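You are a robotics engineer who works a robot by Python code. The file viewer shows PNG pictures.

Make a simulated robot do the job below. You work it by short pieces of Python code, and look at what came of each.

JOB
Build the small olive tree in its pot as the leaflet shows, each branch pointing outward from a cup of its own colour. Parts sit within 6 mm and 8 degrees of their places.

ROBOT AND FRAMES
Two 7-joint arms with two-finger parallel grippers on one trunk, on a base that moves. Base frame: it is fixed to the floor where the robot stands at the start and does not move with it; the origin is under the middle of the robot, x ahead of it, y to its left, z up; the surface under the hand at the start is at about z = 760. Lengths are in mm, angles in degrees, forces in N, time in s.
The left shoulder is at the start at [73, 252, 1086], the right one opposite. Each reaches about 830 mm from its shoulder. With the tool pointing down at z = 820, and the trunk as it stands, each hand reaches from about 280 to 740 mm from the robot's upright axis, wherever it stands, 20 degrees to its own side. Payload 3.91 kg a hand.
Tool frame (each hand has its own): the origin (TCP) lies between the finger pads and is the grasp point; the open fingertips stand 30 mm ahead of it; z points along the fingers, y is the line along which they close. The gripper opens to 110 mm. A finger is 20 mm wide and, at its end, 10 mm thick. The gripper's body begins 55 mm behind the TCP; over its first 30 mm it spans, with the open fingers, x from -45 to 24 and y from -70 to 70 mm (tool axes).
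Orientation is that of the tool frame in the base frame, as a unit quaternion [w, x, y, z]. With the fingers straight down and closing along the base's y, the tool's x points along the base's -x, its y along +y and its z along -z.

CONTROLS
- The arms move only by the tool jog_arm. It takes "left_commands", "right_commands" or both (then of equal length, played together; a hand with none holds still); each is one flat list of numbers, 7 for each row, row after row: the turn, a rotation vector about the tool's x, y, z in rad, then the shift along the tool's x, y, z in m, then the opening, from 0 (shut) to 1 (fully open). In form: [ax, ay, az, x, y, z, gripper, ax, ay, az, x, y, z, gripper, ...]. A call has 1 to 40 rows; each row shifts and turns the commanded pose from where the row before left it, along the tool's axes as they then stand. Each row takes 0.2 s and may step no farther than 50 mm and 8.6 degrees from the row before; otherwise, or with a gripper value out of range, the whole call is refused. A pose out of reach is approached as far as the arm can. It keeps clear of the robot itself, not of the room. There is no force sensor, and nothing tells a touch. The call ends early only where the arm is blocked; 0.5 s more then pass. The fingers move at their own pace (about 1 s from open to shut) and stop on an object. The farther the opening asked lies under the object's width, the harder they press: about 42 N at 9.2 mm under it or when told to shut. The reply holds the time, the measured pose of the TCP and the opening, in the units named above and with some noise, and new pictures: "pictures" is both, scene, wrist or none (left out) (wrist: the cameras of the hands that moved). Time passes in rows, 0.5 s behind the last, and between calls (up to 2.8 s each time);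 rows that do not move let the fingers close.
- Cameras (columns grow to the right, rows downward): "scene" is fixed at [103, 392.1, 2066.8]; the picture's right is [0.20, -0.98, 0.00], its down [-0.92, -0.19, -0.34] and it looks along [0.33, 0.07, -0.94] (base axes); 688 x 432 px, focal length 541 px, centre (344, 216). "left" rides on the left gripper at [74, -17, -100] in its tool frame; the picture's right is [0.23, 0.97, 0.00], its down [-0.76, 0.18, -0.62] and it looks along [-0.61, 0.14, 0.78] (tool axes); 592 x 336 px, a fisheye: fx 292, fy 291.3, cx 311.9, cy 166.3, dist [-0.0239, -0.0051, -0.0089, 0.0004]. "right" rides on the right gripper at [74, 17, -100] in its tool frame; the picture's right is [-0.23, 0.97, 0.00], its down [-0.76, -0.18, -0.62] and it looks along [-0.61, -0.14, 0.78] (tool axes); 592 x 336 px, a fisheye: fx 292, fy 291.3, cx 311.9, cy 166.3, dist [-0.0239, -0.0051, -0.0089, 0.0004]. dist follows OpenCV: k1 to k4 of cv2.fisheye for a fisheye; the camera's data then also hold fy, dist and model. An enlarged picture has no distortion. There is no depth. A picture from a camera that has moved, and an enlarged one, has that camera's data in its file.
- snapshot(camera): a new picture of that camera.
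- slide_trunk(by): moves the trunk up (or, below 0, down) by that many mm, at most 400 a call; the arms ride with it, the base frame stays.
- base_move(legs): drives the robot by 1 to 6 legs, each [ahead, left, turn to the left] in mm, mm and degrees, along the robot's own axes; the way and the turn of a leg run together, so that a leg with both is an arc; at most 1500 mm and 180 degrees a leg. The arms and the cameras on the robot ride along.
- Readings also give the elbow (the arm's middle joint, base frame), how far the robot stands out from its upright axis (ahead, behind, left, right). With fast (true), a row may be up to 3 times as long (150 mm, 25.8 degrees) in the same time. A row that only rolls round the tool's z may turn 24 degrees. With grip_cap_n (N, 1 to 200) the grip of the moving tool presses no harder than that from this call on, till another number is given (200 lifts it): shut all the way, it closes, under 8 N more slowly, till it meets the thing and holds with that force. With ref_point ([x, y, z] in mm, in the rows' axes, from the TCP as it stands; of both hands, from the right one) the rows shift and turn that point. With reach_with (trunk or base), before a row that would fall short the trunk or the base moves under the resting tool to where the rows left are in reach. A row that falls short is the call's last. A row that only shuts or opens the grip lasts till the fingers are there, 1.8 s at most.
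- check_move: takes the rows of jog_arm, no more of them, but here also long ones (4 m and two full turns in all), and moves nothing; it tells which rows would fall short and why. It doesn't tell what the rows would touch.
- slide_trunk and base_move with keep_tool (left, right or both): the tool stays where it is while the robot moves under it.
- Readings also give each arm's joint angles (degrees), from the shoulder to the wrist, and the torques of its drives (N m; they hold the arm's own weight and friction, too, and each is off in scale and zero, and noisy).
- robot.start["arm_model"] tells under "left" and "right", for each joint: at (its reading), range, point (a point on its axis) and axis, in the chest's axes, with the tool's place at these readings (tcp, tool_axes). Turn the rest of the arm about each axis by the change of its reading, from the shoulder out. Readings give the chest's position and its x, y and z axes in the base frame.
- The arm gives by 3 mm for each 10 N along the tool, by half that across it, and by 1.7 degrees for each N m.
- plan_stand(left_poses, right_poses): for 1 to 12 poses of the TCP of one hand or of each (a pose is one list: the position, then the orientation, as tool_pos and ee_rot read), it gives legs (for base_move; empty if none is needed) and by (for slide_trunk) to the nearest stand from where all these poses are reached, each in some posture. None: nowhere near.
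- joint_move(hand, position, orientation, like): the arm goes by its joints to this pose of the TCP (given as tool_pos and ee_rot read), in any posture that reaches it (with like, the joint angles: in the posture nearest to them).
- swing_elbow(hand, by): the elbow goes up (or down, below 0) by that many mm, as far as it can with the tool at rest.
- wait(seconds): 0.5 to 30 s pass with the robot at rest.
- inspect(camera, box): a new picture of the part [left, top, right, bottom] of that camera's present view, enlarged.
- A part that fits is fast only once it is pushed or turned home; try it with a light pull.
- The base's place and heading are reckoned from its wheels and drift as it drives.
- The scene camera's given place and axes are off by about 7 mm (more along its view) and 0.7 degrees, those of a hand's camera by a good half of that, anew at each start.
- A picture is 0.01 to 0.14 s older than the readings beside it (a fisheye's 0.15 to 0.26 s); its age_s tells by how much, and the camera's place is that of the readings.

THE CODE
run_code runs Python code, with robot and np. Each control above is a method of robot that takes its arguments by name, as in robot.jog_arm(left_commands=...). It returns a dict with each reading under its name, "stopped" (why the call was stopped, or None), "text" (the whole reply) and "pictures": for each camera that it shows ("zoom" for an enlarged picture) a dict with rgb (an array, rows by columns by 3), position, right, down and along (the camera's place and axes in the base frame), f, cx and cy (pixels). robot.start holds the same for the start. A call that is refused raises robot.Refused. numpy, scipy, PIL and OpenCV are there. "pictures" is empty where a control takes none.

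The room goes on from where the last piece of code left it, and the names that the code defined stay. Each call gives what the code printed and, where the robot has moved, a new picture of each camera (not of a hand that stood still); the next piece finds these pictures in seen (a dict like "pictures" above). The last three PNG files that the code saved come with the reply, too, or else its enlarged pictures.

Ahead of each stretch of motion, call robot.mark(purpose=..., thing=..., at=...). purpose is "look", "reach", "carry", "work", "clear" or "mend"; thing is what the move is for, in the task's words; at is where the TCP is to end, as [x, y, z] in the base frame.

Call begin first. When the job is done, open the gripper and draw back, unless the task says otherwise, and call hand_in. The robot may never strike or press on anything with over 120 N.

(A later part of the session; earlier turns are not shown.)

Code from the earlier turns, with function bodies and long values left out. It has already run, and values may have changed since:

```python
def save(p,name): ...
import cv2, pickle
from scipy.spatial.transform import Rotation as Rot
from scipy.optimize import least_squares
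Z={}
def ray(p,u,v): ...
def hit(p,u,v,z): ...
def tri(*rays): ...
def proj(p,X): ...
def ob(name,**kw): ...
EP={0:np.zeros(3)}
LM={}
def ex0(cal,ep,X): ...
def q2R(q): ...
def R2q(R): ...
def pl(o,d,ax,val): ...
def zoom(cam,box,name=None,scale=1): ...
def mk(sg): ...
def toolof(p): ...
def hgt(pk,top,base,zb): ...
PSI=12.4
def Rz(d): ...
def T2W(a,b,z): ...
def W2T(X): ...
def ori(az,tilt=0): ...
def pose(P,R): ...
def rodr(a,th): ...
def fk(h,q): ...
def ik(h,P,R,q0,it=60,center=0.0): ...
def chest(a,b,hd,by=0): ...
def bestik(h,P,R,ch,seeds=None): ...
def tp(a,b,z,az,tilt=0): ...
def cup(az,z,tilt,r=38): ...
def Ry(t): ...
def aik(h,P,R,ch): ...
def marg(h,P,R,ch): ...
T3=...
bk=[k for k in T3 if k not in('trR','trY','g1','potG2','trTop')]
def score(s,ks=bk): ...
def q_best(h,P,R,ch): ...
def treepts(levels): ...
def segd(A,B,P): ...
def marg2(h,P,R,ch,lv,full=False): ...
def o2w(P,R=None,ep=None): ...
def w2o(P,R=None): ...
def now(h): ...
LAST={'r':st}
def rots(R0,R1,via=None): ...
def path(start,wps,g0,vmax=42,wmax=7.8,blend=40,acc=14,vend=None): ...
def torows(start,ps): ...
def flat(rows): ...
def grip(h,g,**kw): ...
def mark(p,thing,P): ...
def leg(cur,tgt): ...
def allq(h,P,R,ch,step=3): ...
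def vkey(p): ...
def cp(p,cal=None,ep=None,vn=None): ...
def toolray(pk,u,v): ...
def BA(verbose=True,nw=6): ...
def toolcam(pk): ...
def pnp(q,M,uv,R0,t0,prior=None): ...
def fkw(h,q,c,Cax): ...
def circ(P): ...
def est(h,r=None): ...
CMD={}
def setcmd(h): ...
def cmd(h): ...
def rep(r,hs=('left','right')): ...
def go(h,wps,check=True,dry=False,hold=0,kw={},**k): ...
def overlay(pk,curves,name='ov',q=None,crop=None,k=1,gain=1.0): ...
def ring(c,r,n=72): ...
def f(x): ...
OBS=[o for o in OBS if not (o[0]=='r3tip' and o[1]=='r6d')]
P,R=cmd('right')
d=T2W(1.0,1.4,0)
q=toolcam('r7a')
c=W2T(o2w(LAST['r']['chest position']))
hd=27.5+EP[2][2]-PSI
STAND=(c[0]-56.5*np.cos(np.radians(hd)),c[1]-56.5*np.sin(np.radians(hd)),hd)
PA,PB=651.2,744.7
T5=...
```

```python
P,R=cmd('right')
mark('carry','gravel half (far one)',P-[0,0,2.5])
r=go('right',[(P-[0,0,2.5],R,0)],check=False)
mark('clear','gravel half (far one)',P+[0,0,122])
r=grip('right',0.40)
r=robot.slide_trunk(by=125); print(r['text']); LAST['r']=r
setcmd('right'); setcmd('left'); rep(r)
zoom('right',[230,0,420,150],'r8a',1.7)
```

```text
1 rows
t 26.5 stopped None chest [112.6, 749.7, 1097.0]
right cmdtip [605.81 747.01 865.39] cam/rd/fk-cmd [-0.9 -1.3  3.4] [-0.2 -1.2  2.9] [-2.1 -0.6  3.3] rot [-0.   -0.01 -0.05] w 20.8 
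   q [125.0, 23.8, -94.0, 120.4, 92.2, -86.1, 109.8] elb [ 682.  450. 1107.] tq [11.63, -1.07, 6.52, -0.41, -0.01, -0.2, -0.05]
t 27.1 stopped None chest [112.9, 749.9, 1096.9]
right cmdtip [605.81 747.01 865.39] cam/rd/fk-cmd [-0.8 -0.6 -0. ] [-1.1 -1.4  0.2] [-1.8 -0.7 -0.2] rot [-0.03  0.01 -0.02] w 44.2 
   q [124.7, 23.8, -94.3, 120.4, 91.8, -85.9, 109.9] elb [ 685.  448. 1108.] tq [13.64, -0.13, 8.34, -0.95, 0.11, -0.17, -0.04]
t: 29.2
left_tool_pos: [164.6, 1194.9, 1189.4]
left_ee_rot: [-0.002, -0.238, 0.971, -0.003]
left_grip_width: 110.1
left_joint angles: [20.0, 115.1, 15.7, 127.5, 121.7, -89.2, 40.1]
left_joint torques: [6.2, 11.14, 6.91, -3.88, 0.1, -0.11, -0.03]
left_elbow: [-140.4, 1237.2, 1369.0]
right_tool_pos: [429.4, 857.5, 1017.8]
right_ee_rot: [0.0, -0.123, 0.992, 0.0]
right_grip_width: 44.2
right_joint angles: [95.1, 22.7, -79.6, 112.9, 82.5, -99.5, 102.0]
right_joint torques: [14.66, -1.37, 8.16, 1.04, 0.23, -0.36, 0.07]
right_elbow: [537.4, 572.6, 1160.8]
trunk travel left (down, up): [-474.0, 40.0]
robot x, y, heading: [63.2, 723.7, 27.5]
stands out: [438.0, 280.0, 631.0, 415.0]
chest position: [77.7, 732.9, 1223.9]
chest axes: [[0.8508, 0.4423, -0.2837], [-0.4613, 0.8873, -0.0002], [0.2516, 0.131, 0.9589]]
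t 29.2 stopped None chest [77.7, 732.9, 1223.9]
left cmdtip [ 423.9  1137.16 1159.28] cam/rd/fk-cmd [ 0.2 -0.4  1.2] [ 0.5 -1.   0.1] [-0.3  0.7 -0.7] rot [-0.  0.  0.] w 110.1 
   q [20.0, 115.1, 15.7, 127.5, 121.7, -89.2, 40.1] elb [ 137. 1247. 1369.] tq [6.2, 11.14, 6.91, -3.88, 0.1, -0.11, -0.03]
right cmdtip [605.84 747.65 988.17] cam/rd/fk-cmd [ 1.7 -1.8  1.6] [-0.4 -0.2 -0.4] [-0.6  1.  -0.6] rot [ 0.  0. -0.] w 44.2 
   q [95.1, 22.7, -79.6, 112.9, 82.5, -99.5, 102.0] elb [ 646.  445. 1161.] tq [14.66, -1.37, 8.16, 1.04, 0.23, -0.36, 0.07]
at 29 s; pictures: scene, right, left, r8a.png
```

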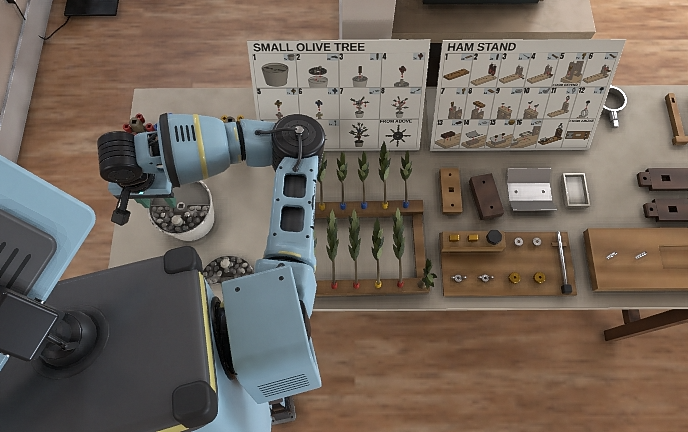

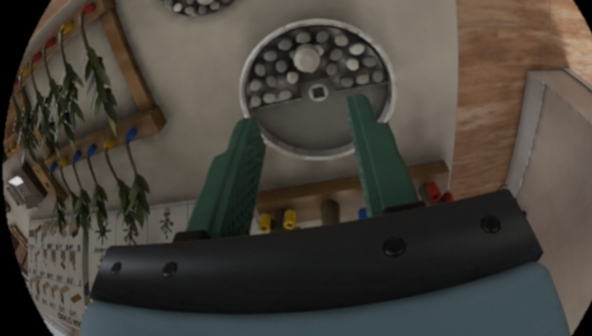

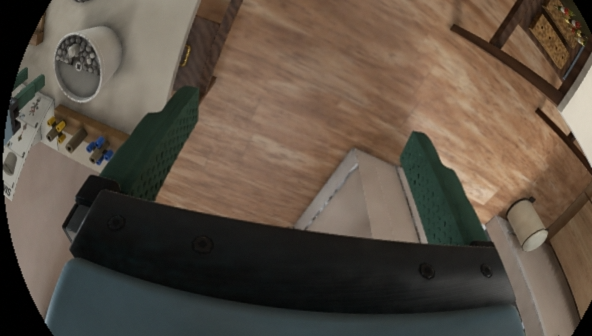

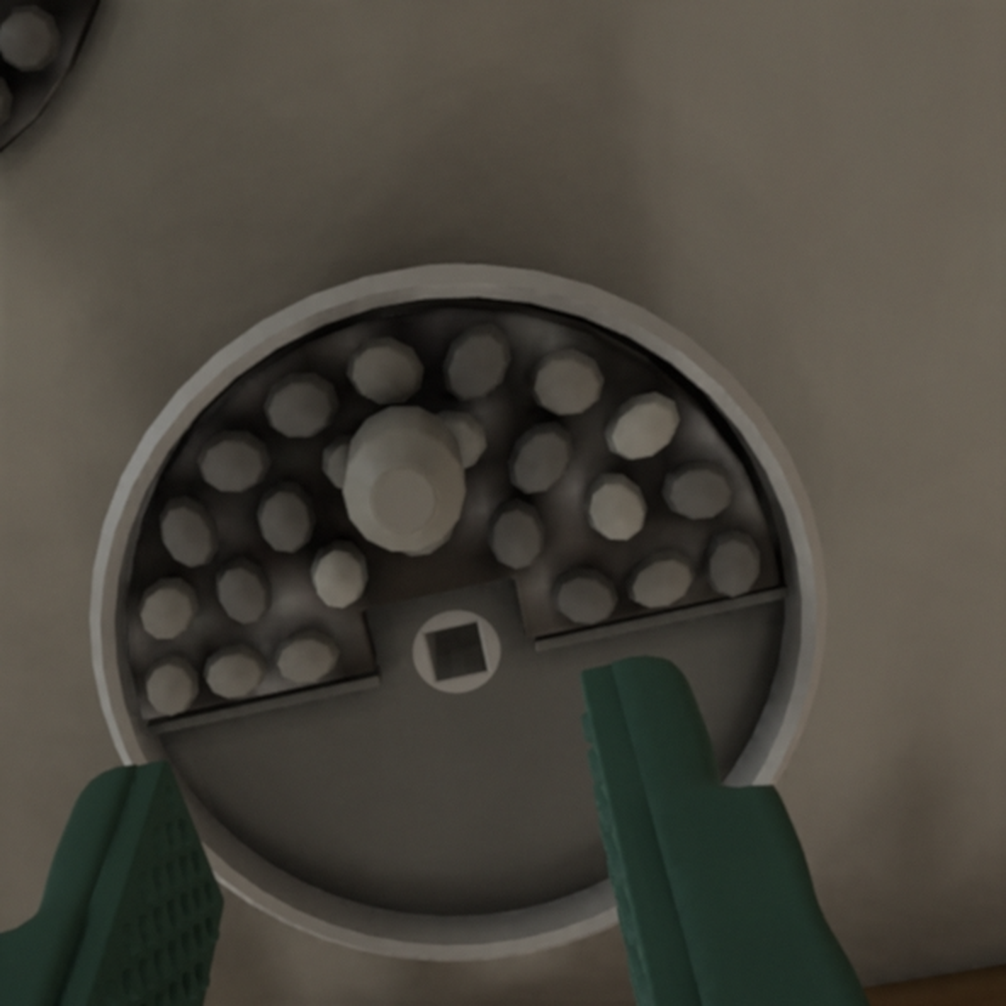

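```python
ob('pothole',r8a=(456.5,651.5)); ob('ribL_in',r8a=(536,646)); ob('ribR_in',r8a=(379,682))
ob('g1knob',r7c=(311,272)); ob('g1R',r7c=(16,174)); ob('g1nR',r7c=(185,87)); ob('g1nL',r7c=(302,23))
BA()
for n in ['pothole','g1knob','g1L','g1R','g1nL','g1nR']: print(n,W2T(LM[n]))
def chnow():
    r=LAST['r']; U,_,Vt=np.linalg.svd(np.array(r['chest axes']).T); return o2w(r['chest position'],U@Vt)
e=W2T(LM['g1L']-LM['g1R']); yaw1=np.degrees(np.arctan2(-e[0],e[1])); print(yaw1)
R=ori(180+yaw1); P=LM['g1knob']-R@np.array([-1.0,-1.2,11.0])
mark('reach','gravel half (near one)',P)
r=go('right',[(P+T2W(10,15,130),R,0.40,60),(P+[0,0,50],R,0.38,30),(P,R,0.36)])
zoom('right',[190,40,450,200],'r9a',1.7)
```

```text
rms mm 0.33 {'scene': array([ 0.18, -0.29, -0.17,  5.7 ,  1.36,  5.38]), 'left': array([-0.47,  0.07,  0.19,  1.52,  0.11, -0.75]), 'right': array([0.02, 0.1 , 0.08, 2.21, 2.19, 1.83])} {0: array([0., 0., 0.]), 1: array([-0.27, -0.36, -0.11]), 2: array([-2.53,  0.93, -0.77])}
sd cal [0.1  0.08 0.14 2.04 2.56 3.14 0.09 0.09 0.11 1.45 1.57 1.64 0.08 0.1  0.12 0.87 1.36 1.51]
views [[-1.7, -0.5, -0.7], [1.3, -0.0, -0.6], [0.8, 0.5, 0.5], [-0.1, -0.0, 0.1]]
worst [('y0tip', 'r0c', [-0.1, 1.1]), ('r2tip', 'r5d', [0.6, 0.9]), ('g1L', 'l0g1', [-0.9, -0.4]), ('trayFR', 's0ham', [-0.7, -0.6]), ('r1tip', 's0c', [0.1, 0.8]), ('g1nL', 'l0g1', [0.6, 0.5])]
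pothole [651.47 744.58 853.32]
g1knob [525.67 644.26 795.27]
g1L [478.48 708.6  769.29]
g1R [491.43 571.86 769.08]
g1nL [483.17 656.68 769.08]
g1nR [486.52 624.16 769.46]
5.4108722403958005
10 rows
t 31.9 stopped None chest [76.9, 730.8, 1225.9]
right cmdtip [524.56 645.36 776.27] cam/rd/fk-cmd [-0.4 -3.1  3. ] [-1.9 -3.5  1.4] [-2.3 -2.8  2.3] rot [-0.23 -0.26 -0.12] w 40.3 
   q [71.7, 37.8, -98.2, 124.3, 50.3, -82.9, 100.2] elb [ 581.  346. 1058.] tq [10.74, 1.8, 5.82, 3.9, 0.13, -0.22, -0.02]
at 32 s; pictures: scene, right, r9a.png
```

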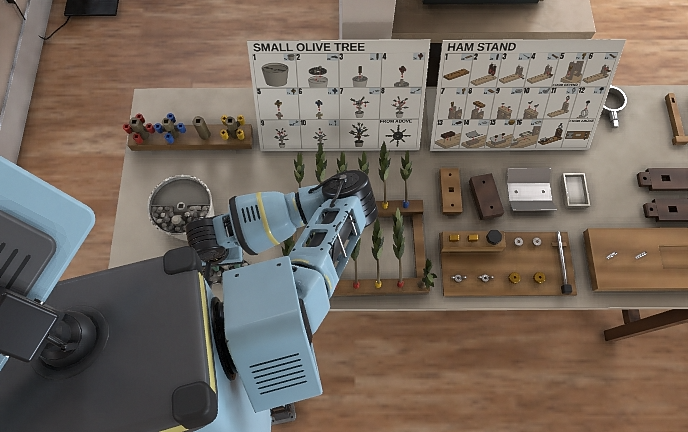

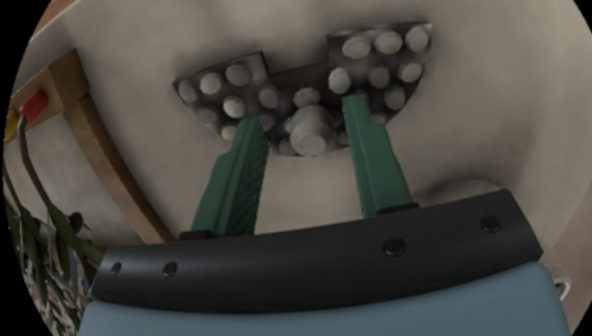

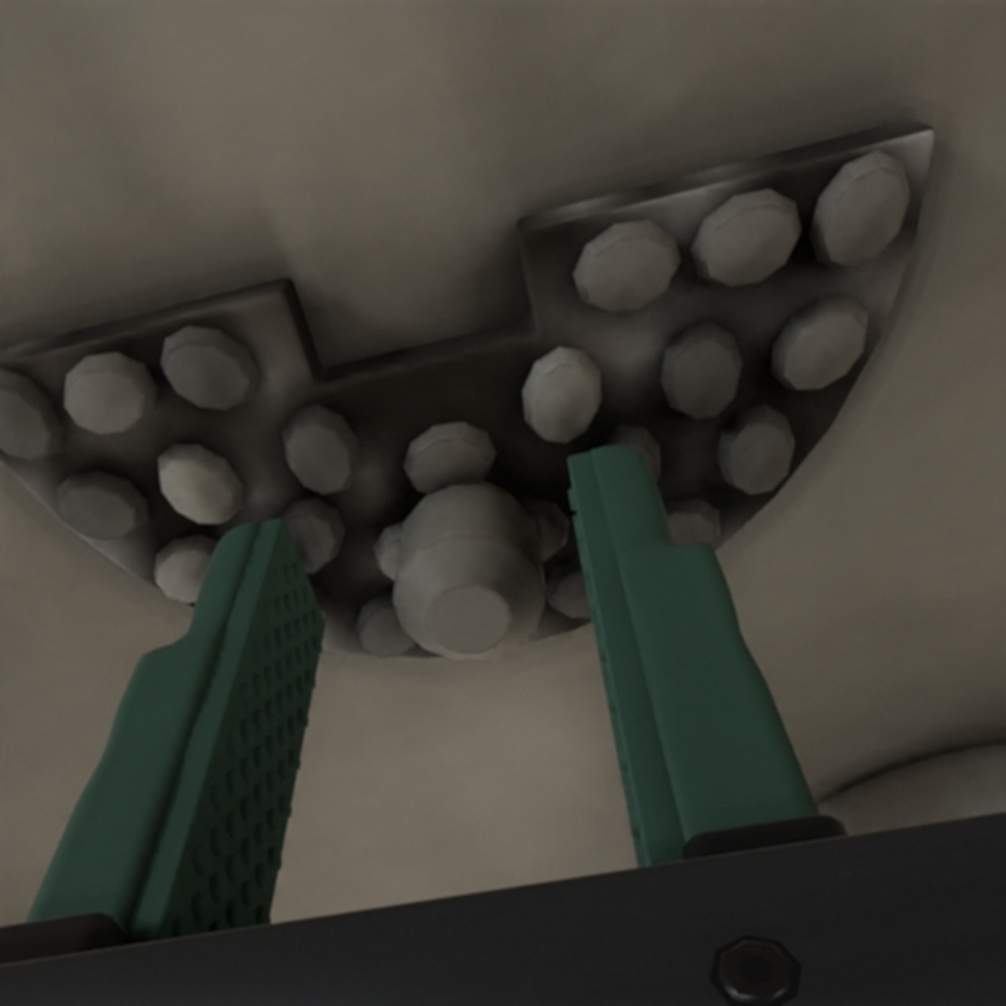

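```python
uv9={'g1knob':(469,619),'g1L':(934,130),'g1nL':(522,233),'g1nR':(282,293),'g1p1':(198,485),'g1p2':(562,396)}
Pc,Rc=cmd('right'); M={k:Rc.T@(LM[k]-Pc) for k in uv9}
x,e=pnp(toolcam('r9a'),M,uv9,np.eye(3),np.zeros(3),prior=[.15,.15,.5,99,99,99]); print(x,e,'knob in tool',M['g1knob']+x[3:],'actual-cmd',W2T(-Rc@x[3:]))
P1,P2,P3,R1,R3=est('left'); Pl,Rl=cmd('left'); print(W2T(P1-Pl),W2T(P2-Pl),W2T(P3-Pl),LAST['r']['left_joint angles'])
```

```text
[ 0.    0.04  0.12 -1.96  3.31 -0.84] 1.0954569941467873 knob in tool [-2.96  2.11 10.16] actual-cmd [-1.64 -3.48 -0.84]
[-0.41  0.71  2.27] [-0.84 -0.38  2.52] [-1.28 -0.5   1.78] [20.1, 114.9, 15.6, 127.5, 121.5, -89.2, 40.1]
at 32 s; pictures: none, as the robot has not moved
```

```python
def rebias(h,d):
    P,R=cmd(h); CMD[h]=w2o(P+d,R)
rebias('right',T2W(-1.6,-3.4,0))
P,R=cmd('right'); P=P+R@[-1.4,3.4,0]
r=go('right',[(P,R,0.28)],check=False)
r=grip('right',0.0)
Pc,Rc=cmd('right'); G1M={k:Rc.T@(LM[k]-LM['g1knob']) for k in uv9}
R2=ori(180.75); K=T2W(651.5+44.0,744.6+0.6,909); P2=K-R2@np.array([-1.6,-1.3,10.2])
mark('carry','gravel half (near one)',P2-[0,0,23])
r=go('right',[(P+[0,0,165],R,0,70),(P2+[0,0,45],R2,0,40),(P2,R2,0)])
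zoom('right',[170,10,450,200],'r10a',1.7)
```

```text
1 rows
t 32.5 stopped None chest [76.9, 731.0, 1225.9]
right cmdtip [524.04 645.47 776.27] cam/rd/fk-cmd [0.2 1.6 2.3] [0.8 1.2 3.1] [-0.6  1.6  2.2] rot [-0.21 -0.25 -0.02] w 31.2 
   q [71.8, 37.0, -98.0, 123.6, 50.7, -83.1, 100.1] elb [ 582.  351. 1054.] tq [10.83, 1.11, 6.43, 4.04, 0.18, -0.16, -0.08]
t 33.1 stopped None chest [76.9, 730.8, 1225.9]
right cmdtip [524.04 645.47 776.27] cam/rd/fk-cmd [0.2 1.5 2.3] [0.9 1.1 3.1] [-0.3  1.5  2.2] rot [-0.22 -0.28 -0.03] w 21.0 
   q [71.8, 37.0, -98.0, 123.6, 50.6, -83.1, 100.2] elb [ 582.  351. 1054.] tq [10.26, 0.96, 6.16, 3.82, 0.13, -0.34, -0.02]
14 rows
t 36.2 stopped None chest [77.1, 730.9, 1225.7]
right cmdtip [693.88 746.48 889.2 ] cam/rd/fk-cmd [0.4 2.6 2.4] [1.3 3.1 2.1] [0.5 3.  2.7] rot [-0.35 -0.2   0.18] w 21.0 
   q [88.1, 21.6, -84.1, 92.1, 72.8, -89.9, 83.1] elb [ 633.  450. 1122.] tq [17.46, -0.71, 8.83, 2.6, 0.11, -0.16, -0.01]
at 36 s; pictures: scene, right, r10a.png
```

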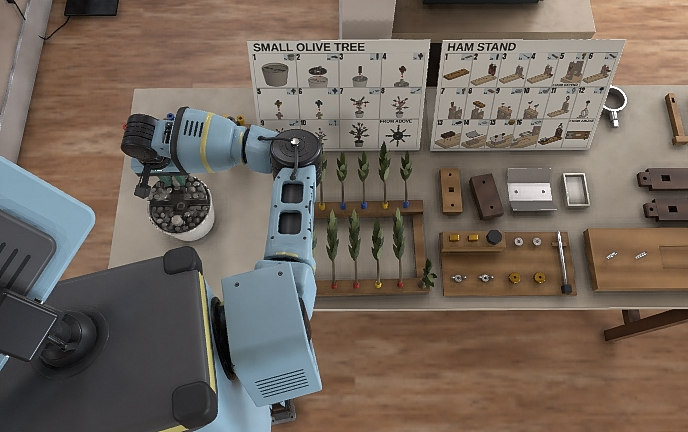

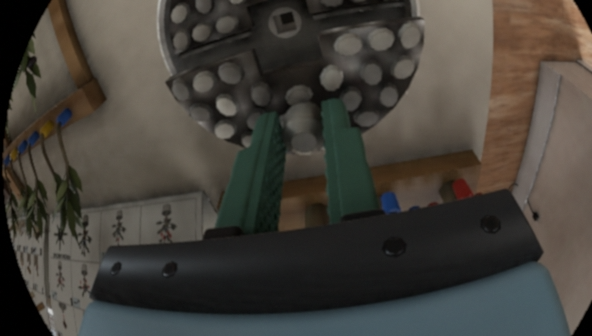

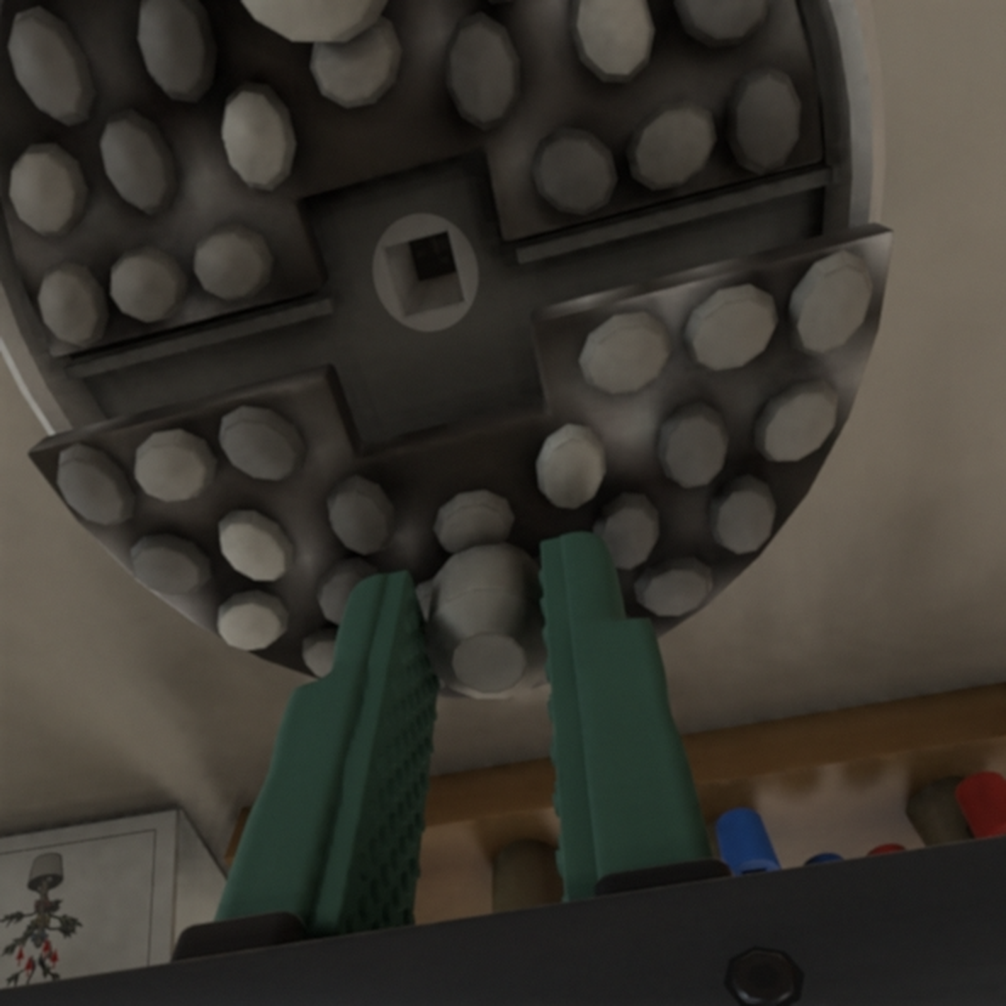

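```python
zoom('right',[170,10,450,200],'r10b',1.7)
print(Z['r10a']['position'],Z['r10b']['position'],Z['r10a']['age_s'],Z['r10b']['age_s'])
a_=cv2.cvtColor(Z['r10a']['rgb'],cv2.COLOR_RGB2GRAY).astype(np.float32); b_=cv2.cvtColor(Z['r10b']['rgb'],cv2.COLOR_RGB2GRAY).astype(np.float32)
print(cv2.phaseCorrelate(a_[0:190,60:420],b_[0:190,60:420]))
q=toolcam('r10b')
uv10={'g1knob':(489,662),'g1L':(893,233),'g1R':(28,454),'g1nL':(533,324),'g1nR':(326,377),'g1p1':(253,546),'g1p2':(572,467)}
G1M['g1R']=Rc.T@(LM['g1R']-LM['g1knob'])
x,e=pnp(q,G1M,uv10,np.eye(3),np.array([0,0,10.])); print('plate',x,e)
Rp=Rot.from_rotvec(np.radians(x[:3])).as_matrix(); cor=[Rp@G1M[k]+x[3:]+[0,0,10] for k in ('g1L','g1R','g1nL','g1nR')]; print(np.array(cor))
Pc2,Rc2=cmd('right')
PM={'pothole':LM['pothole'],'ribL_in':LM['ribL_in'],'ribR_in':LM['ribR_in']}
c5=cp(Z['r5a']); PM['ribLo']=hit(c5,847,409,LM['ribL_in'][2]); PM['ribRo']=hit(c5,124,608,LM['ribL_in'][2])
uvp={'pothole':(425.5,272),'ribL_in':(517,257),'ribR_in':(332,307),'ribLo':(832,177),'ribRo':(68,373)}
M={k:Rc2.T@(v-Pc2) for k,v in PM.items()}
x,e=pnp(q,M,uvp,np.eye(3),np.zeros(3),prior=[.15,.15,.5,99,99,99]); print('pot',x,e); Rp=Rot.from_rotvec(np.radians(x[:3])).as_matrix()
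print({k:Rp@v+x[3:] for k,v in M.items()})
```

```text
[ 439.5  879.2 1021.7] [ 439.5  879.2 1021.7] 0.197 0.197
((0.005591514653957574, 0.0023018802442180686), 0.9832673789174469)
plate [-0.24  0.02 -0.13 -0.94 -1.52  0.83] 1.2318671054875465
[[ 40.15  67.01  36.5 ]
 [ 39.84 -70.34  37.29]
 [ 40.25  14.88  36.93]
 [ 39.91 -17.82  36.69]]
pot [-0.08  0.    0.35  2.77 -1.97  4.92] 0.7496198408073564
{'pothole': array([45.22, -2.96, 70.8 ]), 'ribL_in': array([44.58, 14.31, 66.07]), 'ribR_in': array([ 44.46, -20.52,  66.08]), 'ribLo': array([44.15, 67.16, 65.99]), 'ribRo': array([ 45.02, -72.87,  66.19])}
at 36 s; pictures: r10b.png
```

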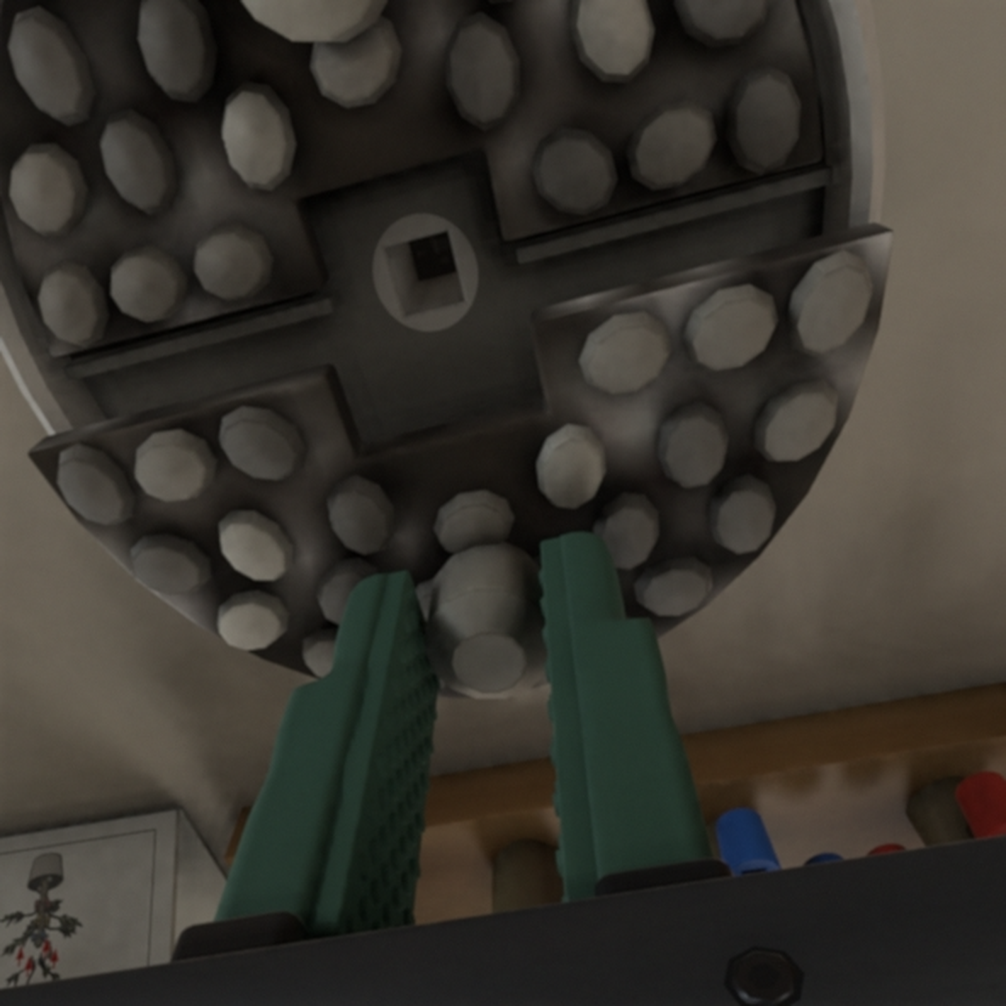

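```python
P,R=cmd('right'); Rn=R@Rz(0.45); d=R@np.array([2.0,-1.5,0])
mark('carry','gravel half (near one)',P+d-[0,0,27])
r=go('right',[(P+d-[0,0,8],Rn,0,20),(P+d-[0,0,27],Rn,0)],vmax=8,wmax=2,hold=1)
zoom('right',[170,10,450,200],'r11a',1.7)
```

```text
5 rows
t 37.5 stopped None chest [76.5, 730.3, 1225.9]
right cmdtip [691.9  744.95 862.2 ] cam/rd/fk-cmd [0.8 1.8 7.3] [-0.   3.   6.6] [-0.5  3.3  6.3] rot [-0.2  -0.24  0.08] w 21.0 
   q [85.8, 21.4, -85.0, 91.1, 70.7, -88.0, 83.0] elb [ 630.  448. 1110.] tq [13.15, -0.15, 5.34, 1.7, 0.07, 0.2, -0.03]
at 38 s; pictures: scene, right, r11a.png
```

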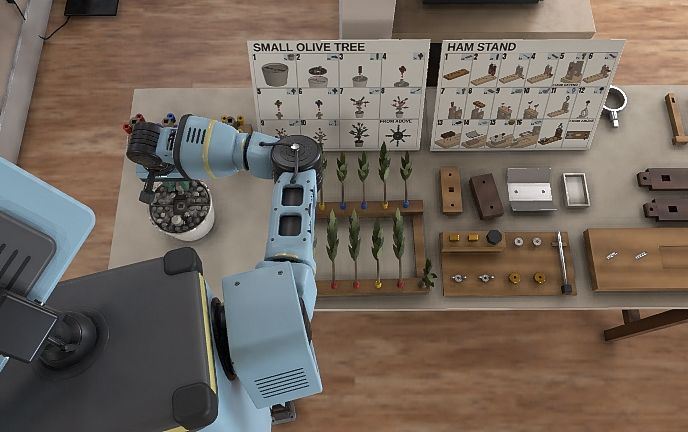

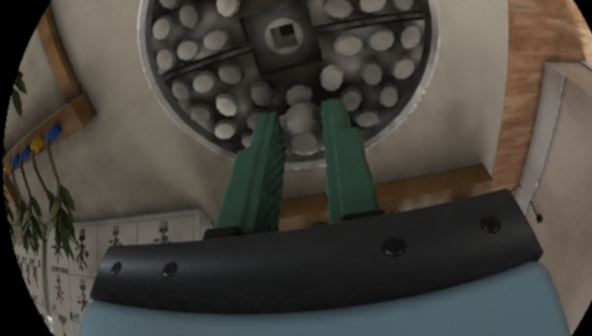

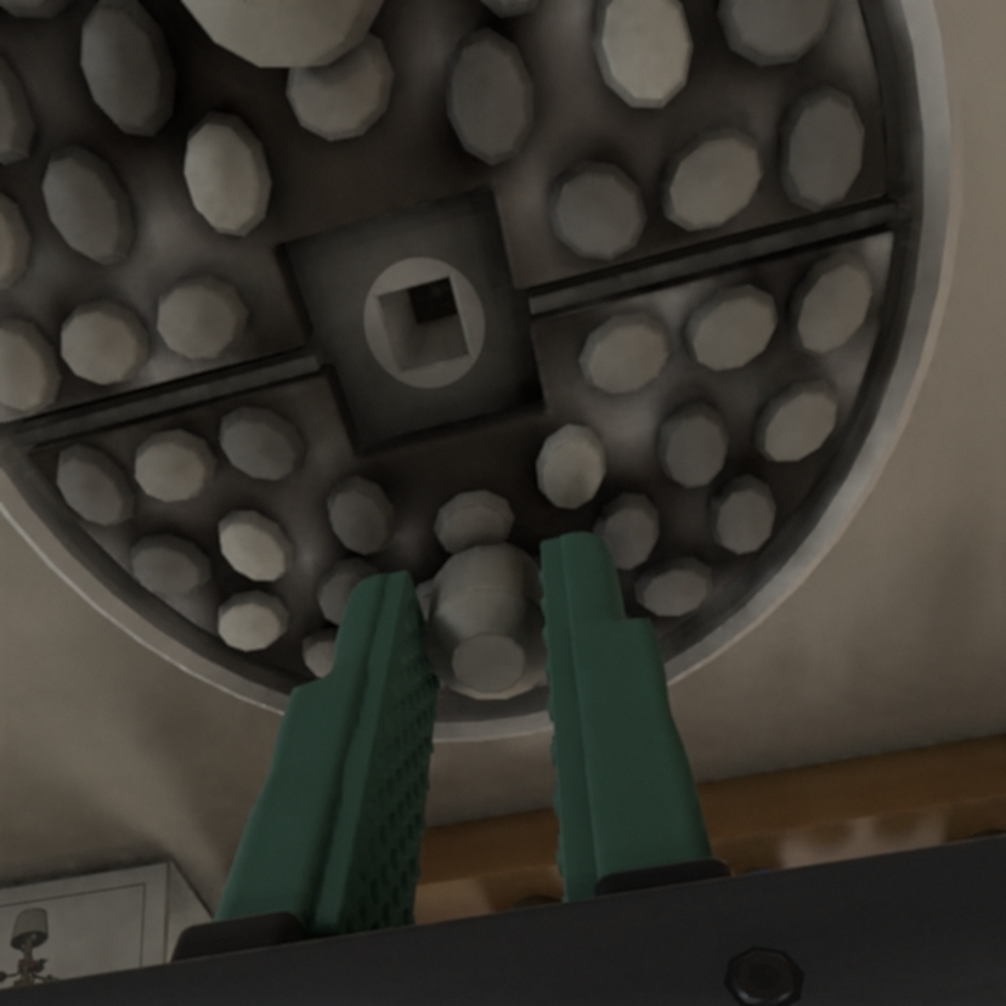

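```python
q=toolcam('r11a'); uvp={'pothole':(424.5,322),'ribL_in':(531,304),'ribR_in':(318,362),'ribLo':(895,211)}
x,e=pnp(q,M,uvp,np.eye(3),np.array([0,0,-23.]),prior=[.15,.15,.5,99,99,99]); Rp=Rot.from_rotvec(np.radians(x[:3])).as_matrix(); print(x,e,{k:Rp@v+x[3:]+[0,0,-23] for k,v in M.items()})
# first half's notch corners and pebbles, as height reference
for zz in (37,39,41): 
    A=[pl(*ray(q,*uv),2,zz) for uv in [(515,290),(302,348)]]; print(zz,A,np.linalg.norm(A[0]-A[1]))
A=[pl(*ray(q,*uv),2,37) for uv in [(533,324),(326,377)]]; print(A,np.linalg.norm(A[0]-A[1]))
for zz in (34,36,38):
    A=[pl(*ray(q,*uv),2,zz) for uv in [(643,46),(227,173)]]; print(zz,np.linalg.norm(A[0]-A[1]))
print(np.linalg.norm(LM['g1p1']-LM['g1p2']),np.linalg.norm(LM['g2p1']-LM['g2p3']),LM['g1p1'][2]-LM['g1L'][2])
zoom('scene',[140,170,222,248],'s11',1.6)
```

```text
[-0.05 -0.01 -0.17  0.12 -0.35  1.71] 0.5250529298115897 {'pothole': array([42.55, -1.77, 44.6 ]), 'ribL_in': array([42.06, 15.51, 39.87]), 'ribR_in': array([ 41.62, -19.31,  39.86]), 'ribLo': array([42.11, 68.37, 39.83]), 'ribRo': array([ 41.71, -71.67,  39.94])}
37 [array([45.08, 13.49, 37.  ]), array([ 44.71, -20.01,  37.  ])] 33.49651246085318
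39 [array([44.71, 13.41, 39.  ]), array([ 44.33, -20.57,  39.  ])] 33.98431156238457
41 [array([44.33, 13.33, 41.  ]), array([ 43.95, -21.14,  41.  ])] 34.47211066391595
[array([39.97, 15.08, 37.  ]), array([ 39.88, -17.97,  37.  ])] 33.0557396520509
34 55.75333935660039
36 56.58338920838444
38 57.41343906016848
56.00946845281456 56.02290893817061 3.1462070594296847
at 38 s; pictures: s11.png
```

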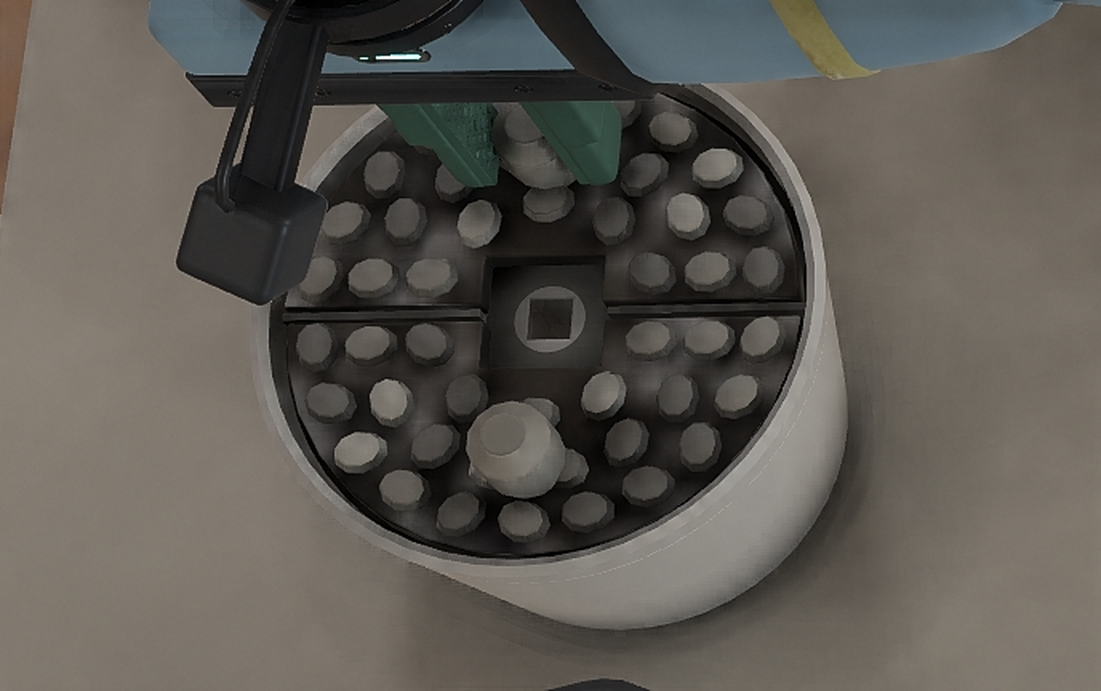

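```python
rebias('right',T2W(2.0,2.0,1.7))
for n in ['plaintop','blutop','redtop','yeltop','redF','redB','redL','redR','bluF','bluL','bluR','yelFL','yelFR','yelBL','blkFLt']: print(n,W2T(LM[n]))
P,R=cmd('right')
mark('clear','gravel half (near one)',P+[0,0,60])
r=go('right',[(P+[0,0,3],R,0.0)],check=False)
r=grip('right',0.38)
a,b,_=W2T(LM['plaintop']); Rt=ori(225,25); G=T2W(a,b,836); Pg=G-30*Rt[:,2]; Ph=Pg-45*Rt[:,2]
mark('reach','plain trunk piece',Ph)
r=go('right',[(P+[0,0,65],ori(186,3),0.40,35),(Ph+[0,0,25],ori(218,22),0.42,30),(Ph,Rt,0.42)],hold=2)
zoom('right',[190,10,430,200],'r12a',1.7)
```

```text
plaintop [876.35 719.15 862.11]
blutop [876.47 799.86 862.08]
redtop [876.51 880.33 862.08]
yeltop [876.89 639.16 862.16]
redF [847.72 880.33 837.9 ]
redB [906.   880.42 837.78]
redL [876.6  909.57 837.75]
redR [876.79 851.14 837.68]
bluF [847.57 799.83 838.07]
bluL [876.79 829.02 837.9 ]
bluR [876.96 770.75 837.78]
yelFL [856.34 659.94 838.07]
yelFR [856.75 618.49 837.88]
yelBL [897.74 659.87 837.88]
blkFLt [847.01 920.39 791.07]
1 rows
t 37.9 stopped None chest [76.7, 730.6, 1225.7]
right cmdtip [693.9  746.95 866.9 ] cam/rd/fk-cmd [-1.2 -0.2  2.6] [-2.   1.   1.9] [-2.3  0.9  1.7] rot [-0.2  -0.25  0.08] w 21.0 
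   q [85.8, 21.5, -84.9, 91.2, 70.7, -88.1, 83.1] elb [ 631.  446. 1113.] tq [14.56, -0.88, 7.07, 2.1, 0.12, -0.03, 0.08]
t 38.5 stopped None chest [77.1, 730.9, 1225.7]
right cmdtip [693.9  746.95 866.9 ] cam/rd/fk-cmd [-1.1 -0.2 -0.7] [-0.7  1.6 -0.9] [-1.7  0.7 -0.6] rot [-0.21 -0.22  0.13] w 41.4 
   q [85.7, 21.5, -85.1, 91.1, 70.5, -87.9, 83.1] elb [ 629.  444. 1110.] tq [15.76, -0.85, 8.18, 2.5, 0.12, -0.21, 0.02]
13 rows
t 41.2 stopped None chest [77.6, 731.4, 1225.2]
right cmdtip [862.9  705.7  876.78] cam/rd/fk-cmd [1.3 0.6 1.8] [ 0.6 -0.5  1.7] [0.1 0.5 2. ] rot [-0.24  0.06  0.14] w 45.8 
   q [87.3, 31.9, -83.9, 78.7, 66.9, -59.1, 18.7] elb [ 627.  391. 1127.] tq [17.07, 1.02, 8.08, 1.36, 0.02, 0.11, -0.04]
at 41 s; pictures: scene, right, r12a.png
```

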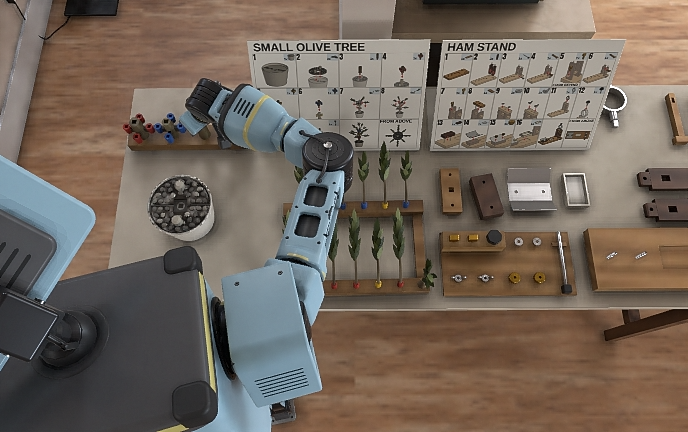

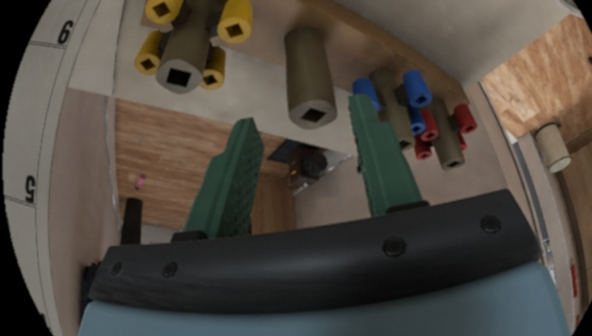

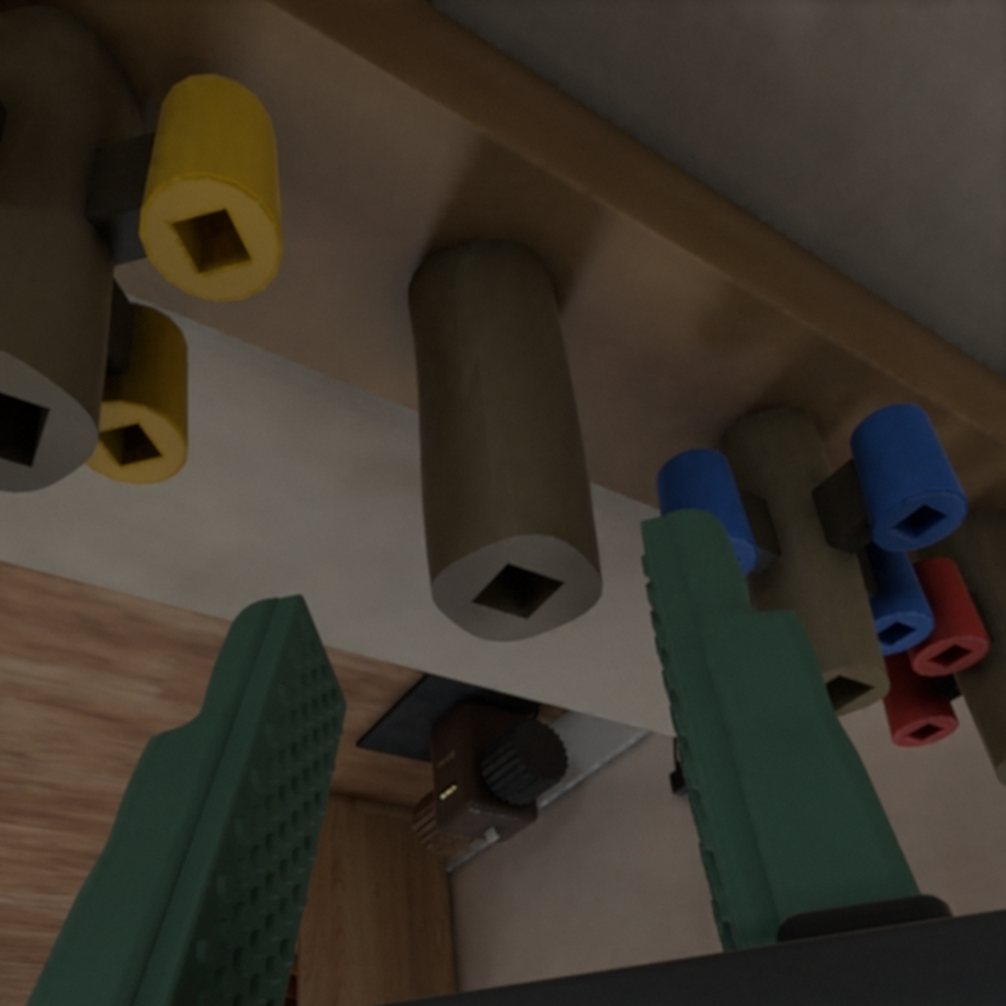

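```python
from scipy.ndimage import map_coordinates, gaussian_filter
def imgf(pk):
    p=Z[pk]
    if '_f' not in p: p['_f']=np.stack([gaussian_filter(np.log(np.asarray(p['rgb'])[...,c].astype(float)+12),0.8) for c in range(3)],-1)
    return p['_f']
def edgesearch(pk,uv,nrm,w):
    """uv in displayed px; returns offset (displayed px) of strongest edge along nrm and its strength"""
    s=Z[pk].get('scale',1); F=imgf(pk); ts=np.arange(-w-s,w+s+.01,0.25*s)
    pts=((uv[:,None]+ts[None,:,None]*nrm[:,None])+.5)/s-.5
    V=np.stack([map_coordinates(F[...,c],[pts[...,1],pts[...,0]],order=1,mode='nearest') for c in range(3)],-1)
    G=np.linalg.norm(V[:,8:]-V[:,:-8],axis=2); tc=(ts[8:]+ts[:-8])/2
    i=(G*np.exp(-(tc/w)**2*0.5)).argmax(1); off=[]
    for g,k in zip(G,i):
        a,b=max(0,k-5),min(len(g),k+6); ww=np.clip(g[a:b]-0.6*g[k],0,None); off.append((ww*tc[a:b]).sum()/max(ww.sum(),1e-9))
    return np.array(off),G[np.arange(len(i)),i]
def sqpts(c,size,yaw,n=9):
    t=np.linspace(-.33,.33,n); P=[];N=[]
    for k in range(4):
        M=Rz(PSI+yaw+90*k); P.append(c+(M@np.c_[np.full(n,.5*size),t*size,0*t].T).T); N.append(np.tile(M[:,1],(n,1)))
    return np.vstack(P),np.vstack(N)
def fitsq(pk,uv,z,size,yaw,q=None,w=5):
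    q=q or cp(Z[pk]); c0=hit(q,*uv,z); x=np.zeros(4)
    for ww in (w,w*.6,w*.5):
        def mod(x): return sqpts(c0+[x[0],x[1],0],size+x[2],yaw+x[3])
        P,T=mod(x); U=proj(q,P); tg=proj(q,P+T*.1)-U; tg/=np.linalg.norm(tg,axis=1)[:,None]; n=tg[:,::-1]*[1,-1]
        off,g=edgesearch(pk,U,n,ww); E=U+off[:,None]*n; wt=np.clip(g/np.median(g),0,1)
        s=least_squares(lambda x:np.r_[wt*((proj(q,mod(x)[0])-E)*n).sum(1),x[2]/1.0,x[3]/8],x,loss='soft_l1',f_scale=.6); x=s.x
    c=c0+[x[0],x[1],0]
    return proj(q,c),size+x[2],yaw+x[3],float(np.sqrt(np.mean(s.fun[:-2]**2)))
SQ={'pothole':(11.5,.75),'plaintop':(11.3,0),'redtop':(11.3,0),'blutop':(11.3,0),'yeltop':(11.3,0)}
for n in ['redF','redL','redR','redB','bluF','bluL','bluR','bluB']: SQ[n]=(7.5,0)
for n in ['yelFL','yelFR','yelBL','yelBR']: SQ[n]=(7.5,45)
new=[]
for n,k,u,v in OBS:
    if n in SQ and k not in('r5d',):
        uv,sz,yw,e=fitsq(k,(u,v),LM[n][2],*SQ[n],w=4); print(n,k,(uv-[u,v]).round(1),round(sz,2),round(yw,1),round(e,2))
        if e<0.8: u,v=uv
    new.append((n,k,u,v))
OBS=new
```

```text
pothole s0pot [ 0.1 -0.1] 11.57 0.7 0.12
pothole l0pot [-1.3 -0.2] 11.17 0.5 0.16
redtop s0tr1 [-0.7 -0.5] 11.42 0.0 0.2
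redtop l0tr [-0.9  0.6] 11.03 -0.0 0.21
redF s0tr1 [-0.4 -0.4] 7.69 -0.6 0.19
redF l0tr [0.2 0.8] 7.26 0.1 0.19
redL s0tr1 [-0.5  0.1] 7.71 -0.4 0.2
redL l0tr [1.  2.7] 7.24 -0.4 0.21
redR s0tr1 [-0.4  0.8] 7.67 -0.0 0.17
redR l0tr [0.3 0.6] 7.22 -0.1 0.22
redB s0tr1 [-0.9  1. ] 7.7 -0.7 0.26
redB l0tr [1. 0.] 7.19 0.2 0.22
bluF s0tr1 [-0.7  0.1] 7.65 -0.4 0.16
bluF l0tr [-0.5  0.1] 7.23 0.1 0.2
bluL s0tr1 [0.  0.4] 7.64 -0.3 0.18
bluL l0tr [0.5 0.3] 7.2 -0.5 0.21
pothole l1b [-1.5 -0. ] 11.05 1.3 0.2
redF l1b [ 1.3 -0. ] 7.4 1.9 0.3
redR l1b [0.7 1.3] 7.14 0.1 0.35
redB l1b [-0.3  1.1] 7.35 0.6 0.33
bluF l1b [-0.5 -0.9] 7.09 0.2 0.3
plaintop l1b [-0.5  0.8] 10.83 -0.2 0.18
plaintop s0tr2 [-1.2  0. ] 11.45 -0.1 0.19
yeltop l1b [-0.7  0.4] 10.65 -0.4 0.21
yeltop s0tr2 [-0.6 -0.3] 11.4 -0.3 0.19
blutop l1b [0.  1.4] 10.75 0.5 0.24
blutop s0tr1 [-0.3 -0.4] 11.46 0.0 0.2
bluR l1b [0.7 0.4] 7.08 -0.7 0.29
bluR s0tr1 [-0.   0.8] 7.61 0.0 0.17
bluB l1b [1.  0.2] 7.31 0.0 0.32
bluB s0tr1 [-0.7  0.7] 7.61 -0.2 0.2
yelFR l1b [ 0.  -1.2] 7.09 45.4 0.19
yelFR s0tr2 [-0.5 -0.2] 7.67 45.2 0.18
yelFL l1b [-1.6 -0.2] 7.07 47.3 0.27
yelFL s0tr2 [0.6 0.5] 7.66 45.0 0.17
pothole r5a [-0.8  1.5] 11.27 0.4 0.14
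pothole l5a [0.2 0.3] 10.76 2.4 0.24
redtop r5b [-0.7  1.1] 11.09 -0.3 0.24
redF r5b [-0.1 -0.3] 7.46 -0.2 0.22
redL r5b [-0.6  1.3] 7.45 -0.4 0.2
redR r5b [0.3 0.9] 7.52 -0.4 0.25
blutop r5b [-0.4  1.3] 10.97 -0.6 0.25
bluF r5b [-0.1  0.3] 7.31 -1.0 0.18
bluL r5b [-0.   0.2] 7.43 -0.8 0.2
bluR r5b [-0.6  0.3] 7.37 -0.4 0.17
yelFL r5c [-1.7 -0.9] 7.59 45.0 0.14
yelFR r5c [-1.3  0.3] 7.55 45.6 0.17
yelBL r5c [-2.  -0.3] 7.56 45.0 0.1
yelBL s0tr2 [-0.8  0.7] 7.65 45.1 0.17
yeltop r5c [-0.2 -0.6] 11.3 0.3 0.23
yeltop l5a [-0.4  0.2] 11.67 -0.1 0.28
plaintop l5a [-0.3  0.9] 11.28 1.6 0.19
pothole r8a [-0.5  0.7] 11.34 0.8 0.04
at 41 s; pictures: none, as the robot has not moved
```

```python
def obq(n,pk,uv,w=6,z=None):
    uv2,sz,yw,e=fitsq(pk,uv,LM[n][2] if z is None else z,*SQ[n],w=w); OBS.append((n,pk,uv2[0],uv2[1])); print(n,pk,(uv2-uv).round(1),round(sz,2),round(yw,1),round(e,2)); return uv2
zoom('right',[130,0,260,110],'r12b',1.0)
obq('plaintop','r12a',(518,591)); obq('yelFL','r12a',(211,241)); obq('yelBL','r12a',(129,444)); obq('bluF','r12a',(920,521)); obq('bluL','r12a',(896,634)); obq('redF','r12a',(951,656))
q=cp(Z['r12b']); print(proj(q,LM['yeltop']),proj(q,LM['yelFR']))
obq('yeltop','r12b',proj(q,LM['yeltop']),w=10)
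BA()
def vtool(pk):
    """tool pose in world as seen by vision (after BA)"""
    p=Z[pk]; q=cp(p); qt=toolcam(pk)
    Rw=np.array([q['right'],q['down'],q['along']]).T; Rt=np.array([qt['right'],qt['down'],qt['along']]).T
    R=Rw@Rt.T; return q['position']-R@qt['position'],R
Pv,Rv=vtool('r12a'); Pc,Rc=cmd('right'); print('vision-cmd',W2T(Pv-Pc),np.degrees(Rot.from_matrix(Rv@Rc.T).as_rotvec()),W2T(LM['plaintop']))
```

```text
plaintop r12a [-0.6  1.1] 11.15 -0.2 0.13
yelFL r12a [0.9 0.7] 7.64 45.2 0.18
yelBL r12a [-0.5  0.8] 7.46 44.9 0.22
bluF r12a [-0.1  0.3] 7.24 1.2 0.31
bluL r12a [-2.2 -0.7] 6.93 -0.8 0.35
redF r12a [-0.4 -0.5] 7.21 1.1 0.42
[302.85 424.41] [182.94 132.44]
yeltop r12b [1.8 5. ] 11.51 -0.1 0.17
rms mm 3.11 {'scene': array([ 0.26, -0.23, -0.12,  5.07,  3.08,  6.3 ]), 'left': array([-0.54,  0.02,  0.2 ,  1.37, -0.07, -0.9 ]), 'right': array([-0.07,  0.07,  0.15,  2.15,  1.71,  1.3 ])} {0: array([0., 0., 0.]), 1: array([-0.63, -0.53, -0.11]), 2: array([-1.54, -0.1 , -0.75])}
sd cal [0.09 0.07 0.11 1.94 2.36 2.61 0.08 0.08 0.09 1.28 1.46 1.25 0.07 0.09 0.1  0.78 1.29 1.1 ]
views [[1.1, 0.0, -0.6], [0.8, 0.4, 0.7], [0.2, -0.0, -0.2], [-0.2, -0.0, 0.1]]
worst [('redF', 'r12a', [42.6, -7.8]), ('r2tip', 'r5d', [0.6, 0.8]), ('g1L', 'l0g1', [-0.9, -0.4]), ('trayFR', 's0ham', [-0.8, -0.5]), ('y0tip', 'r0c', [-0.1, 0.9]), ('r1tip', 'r5d', [0.3, 0.8])]
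vision-cmd [1.46 0.48 1.58] [-0.21  0.06  0.1 ] [876.47 717.91 863.18]
at 41 s; pictures: r12b.png
```

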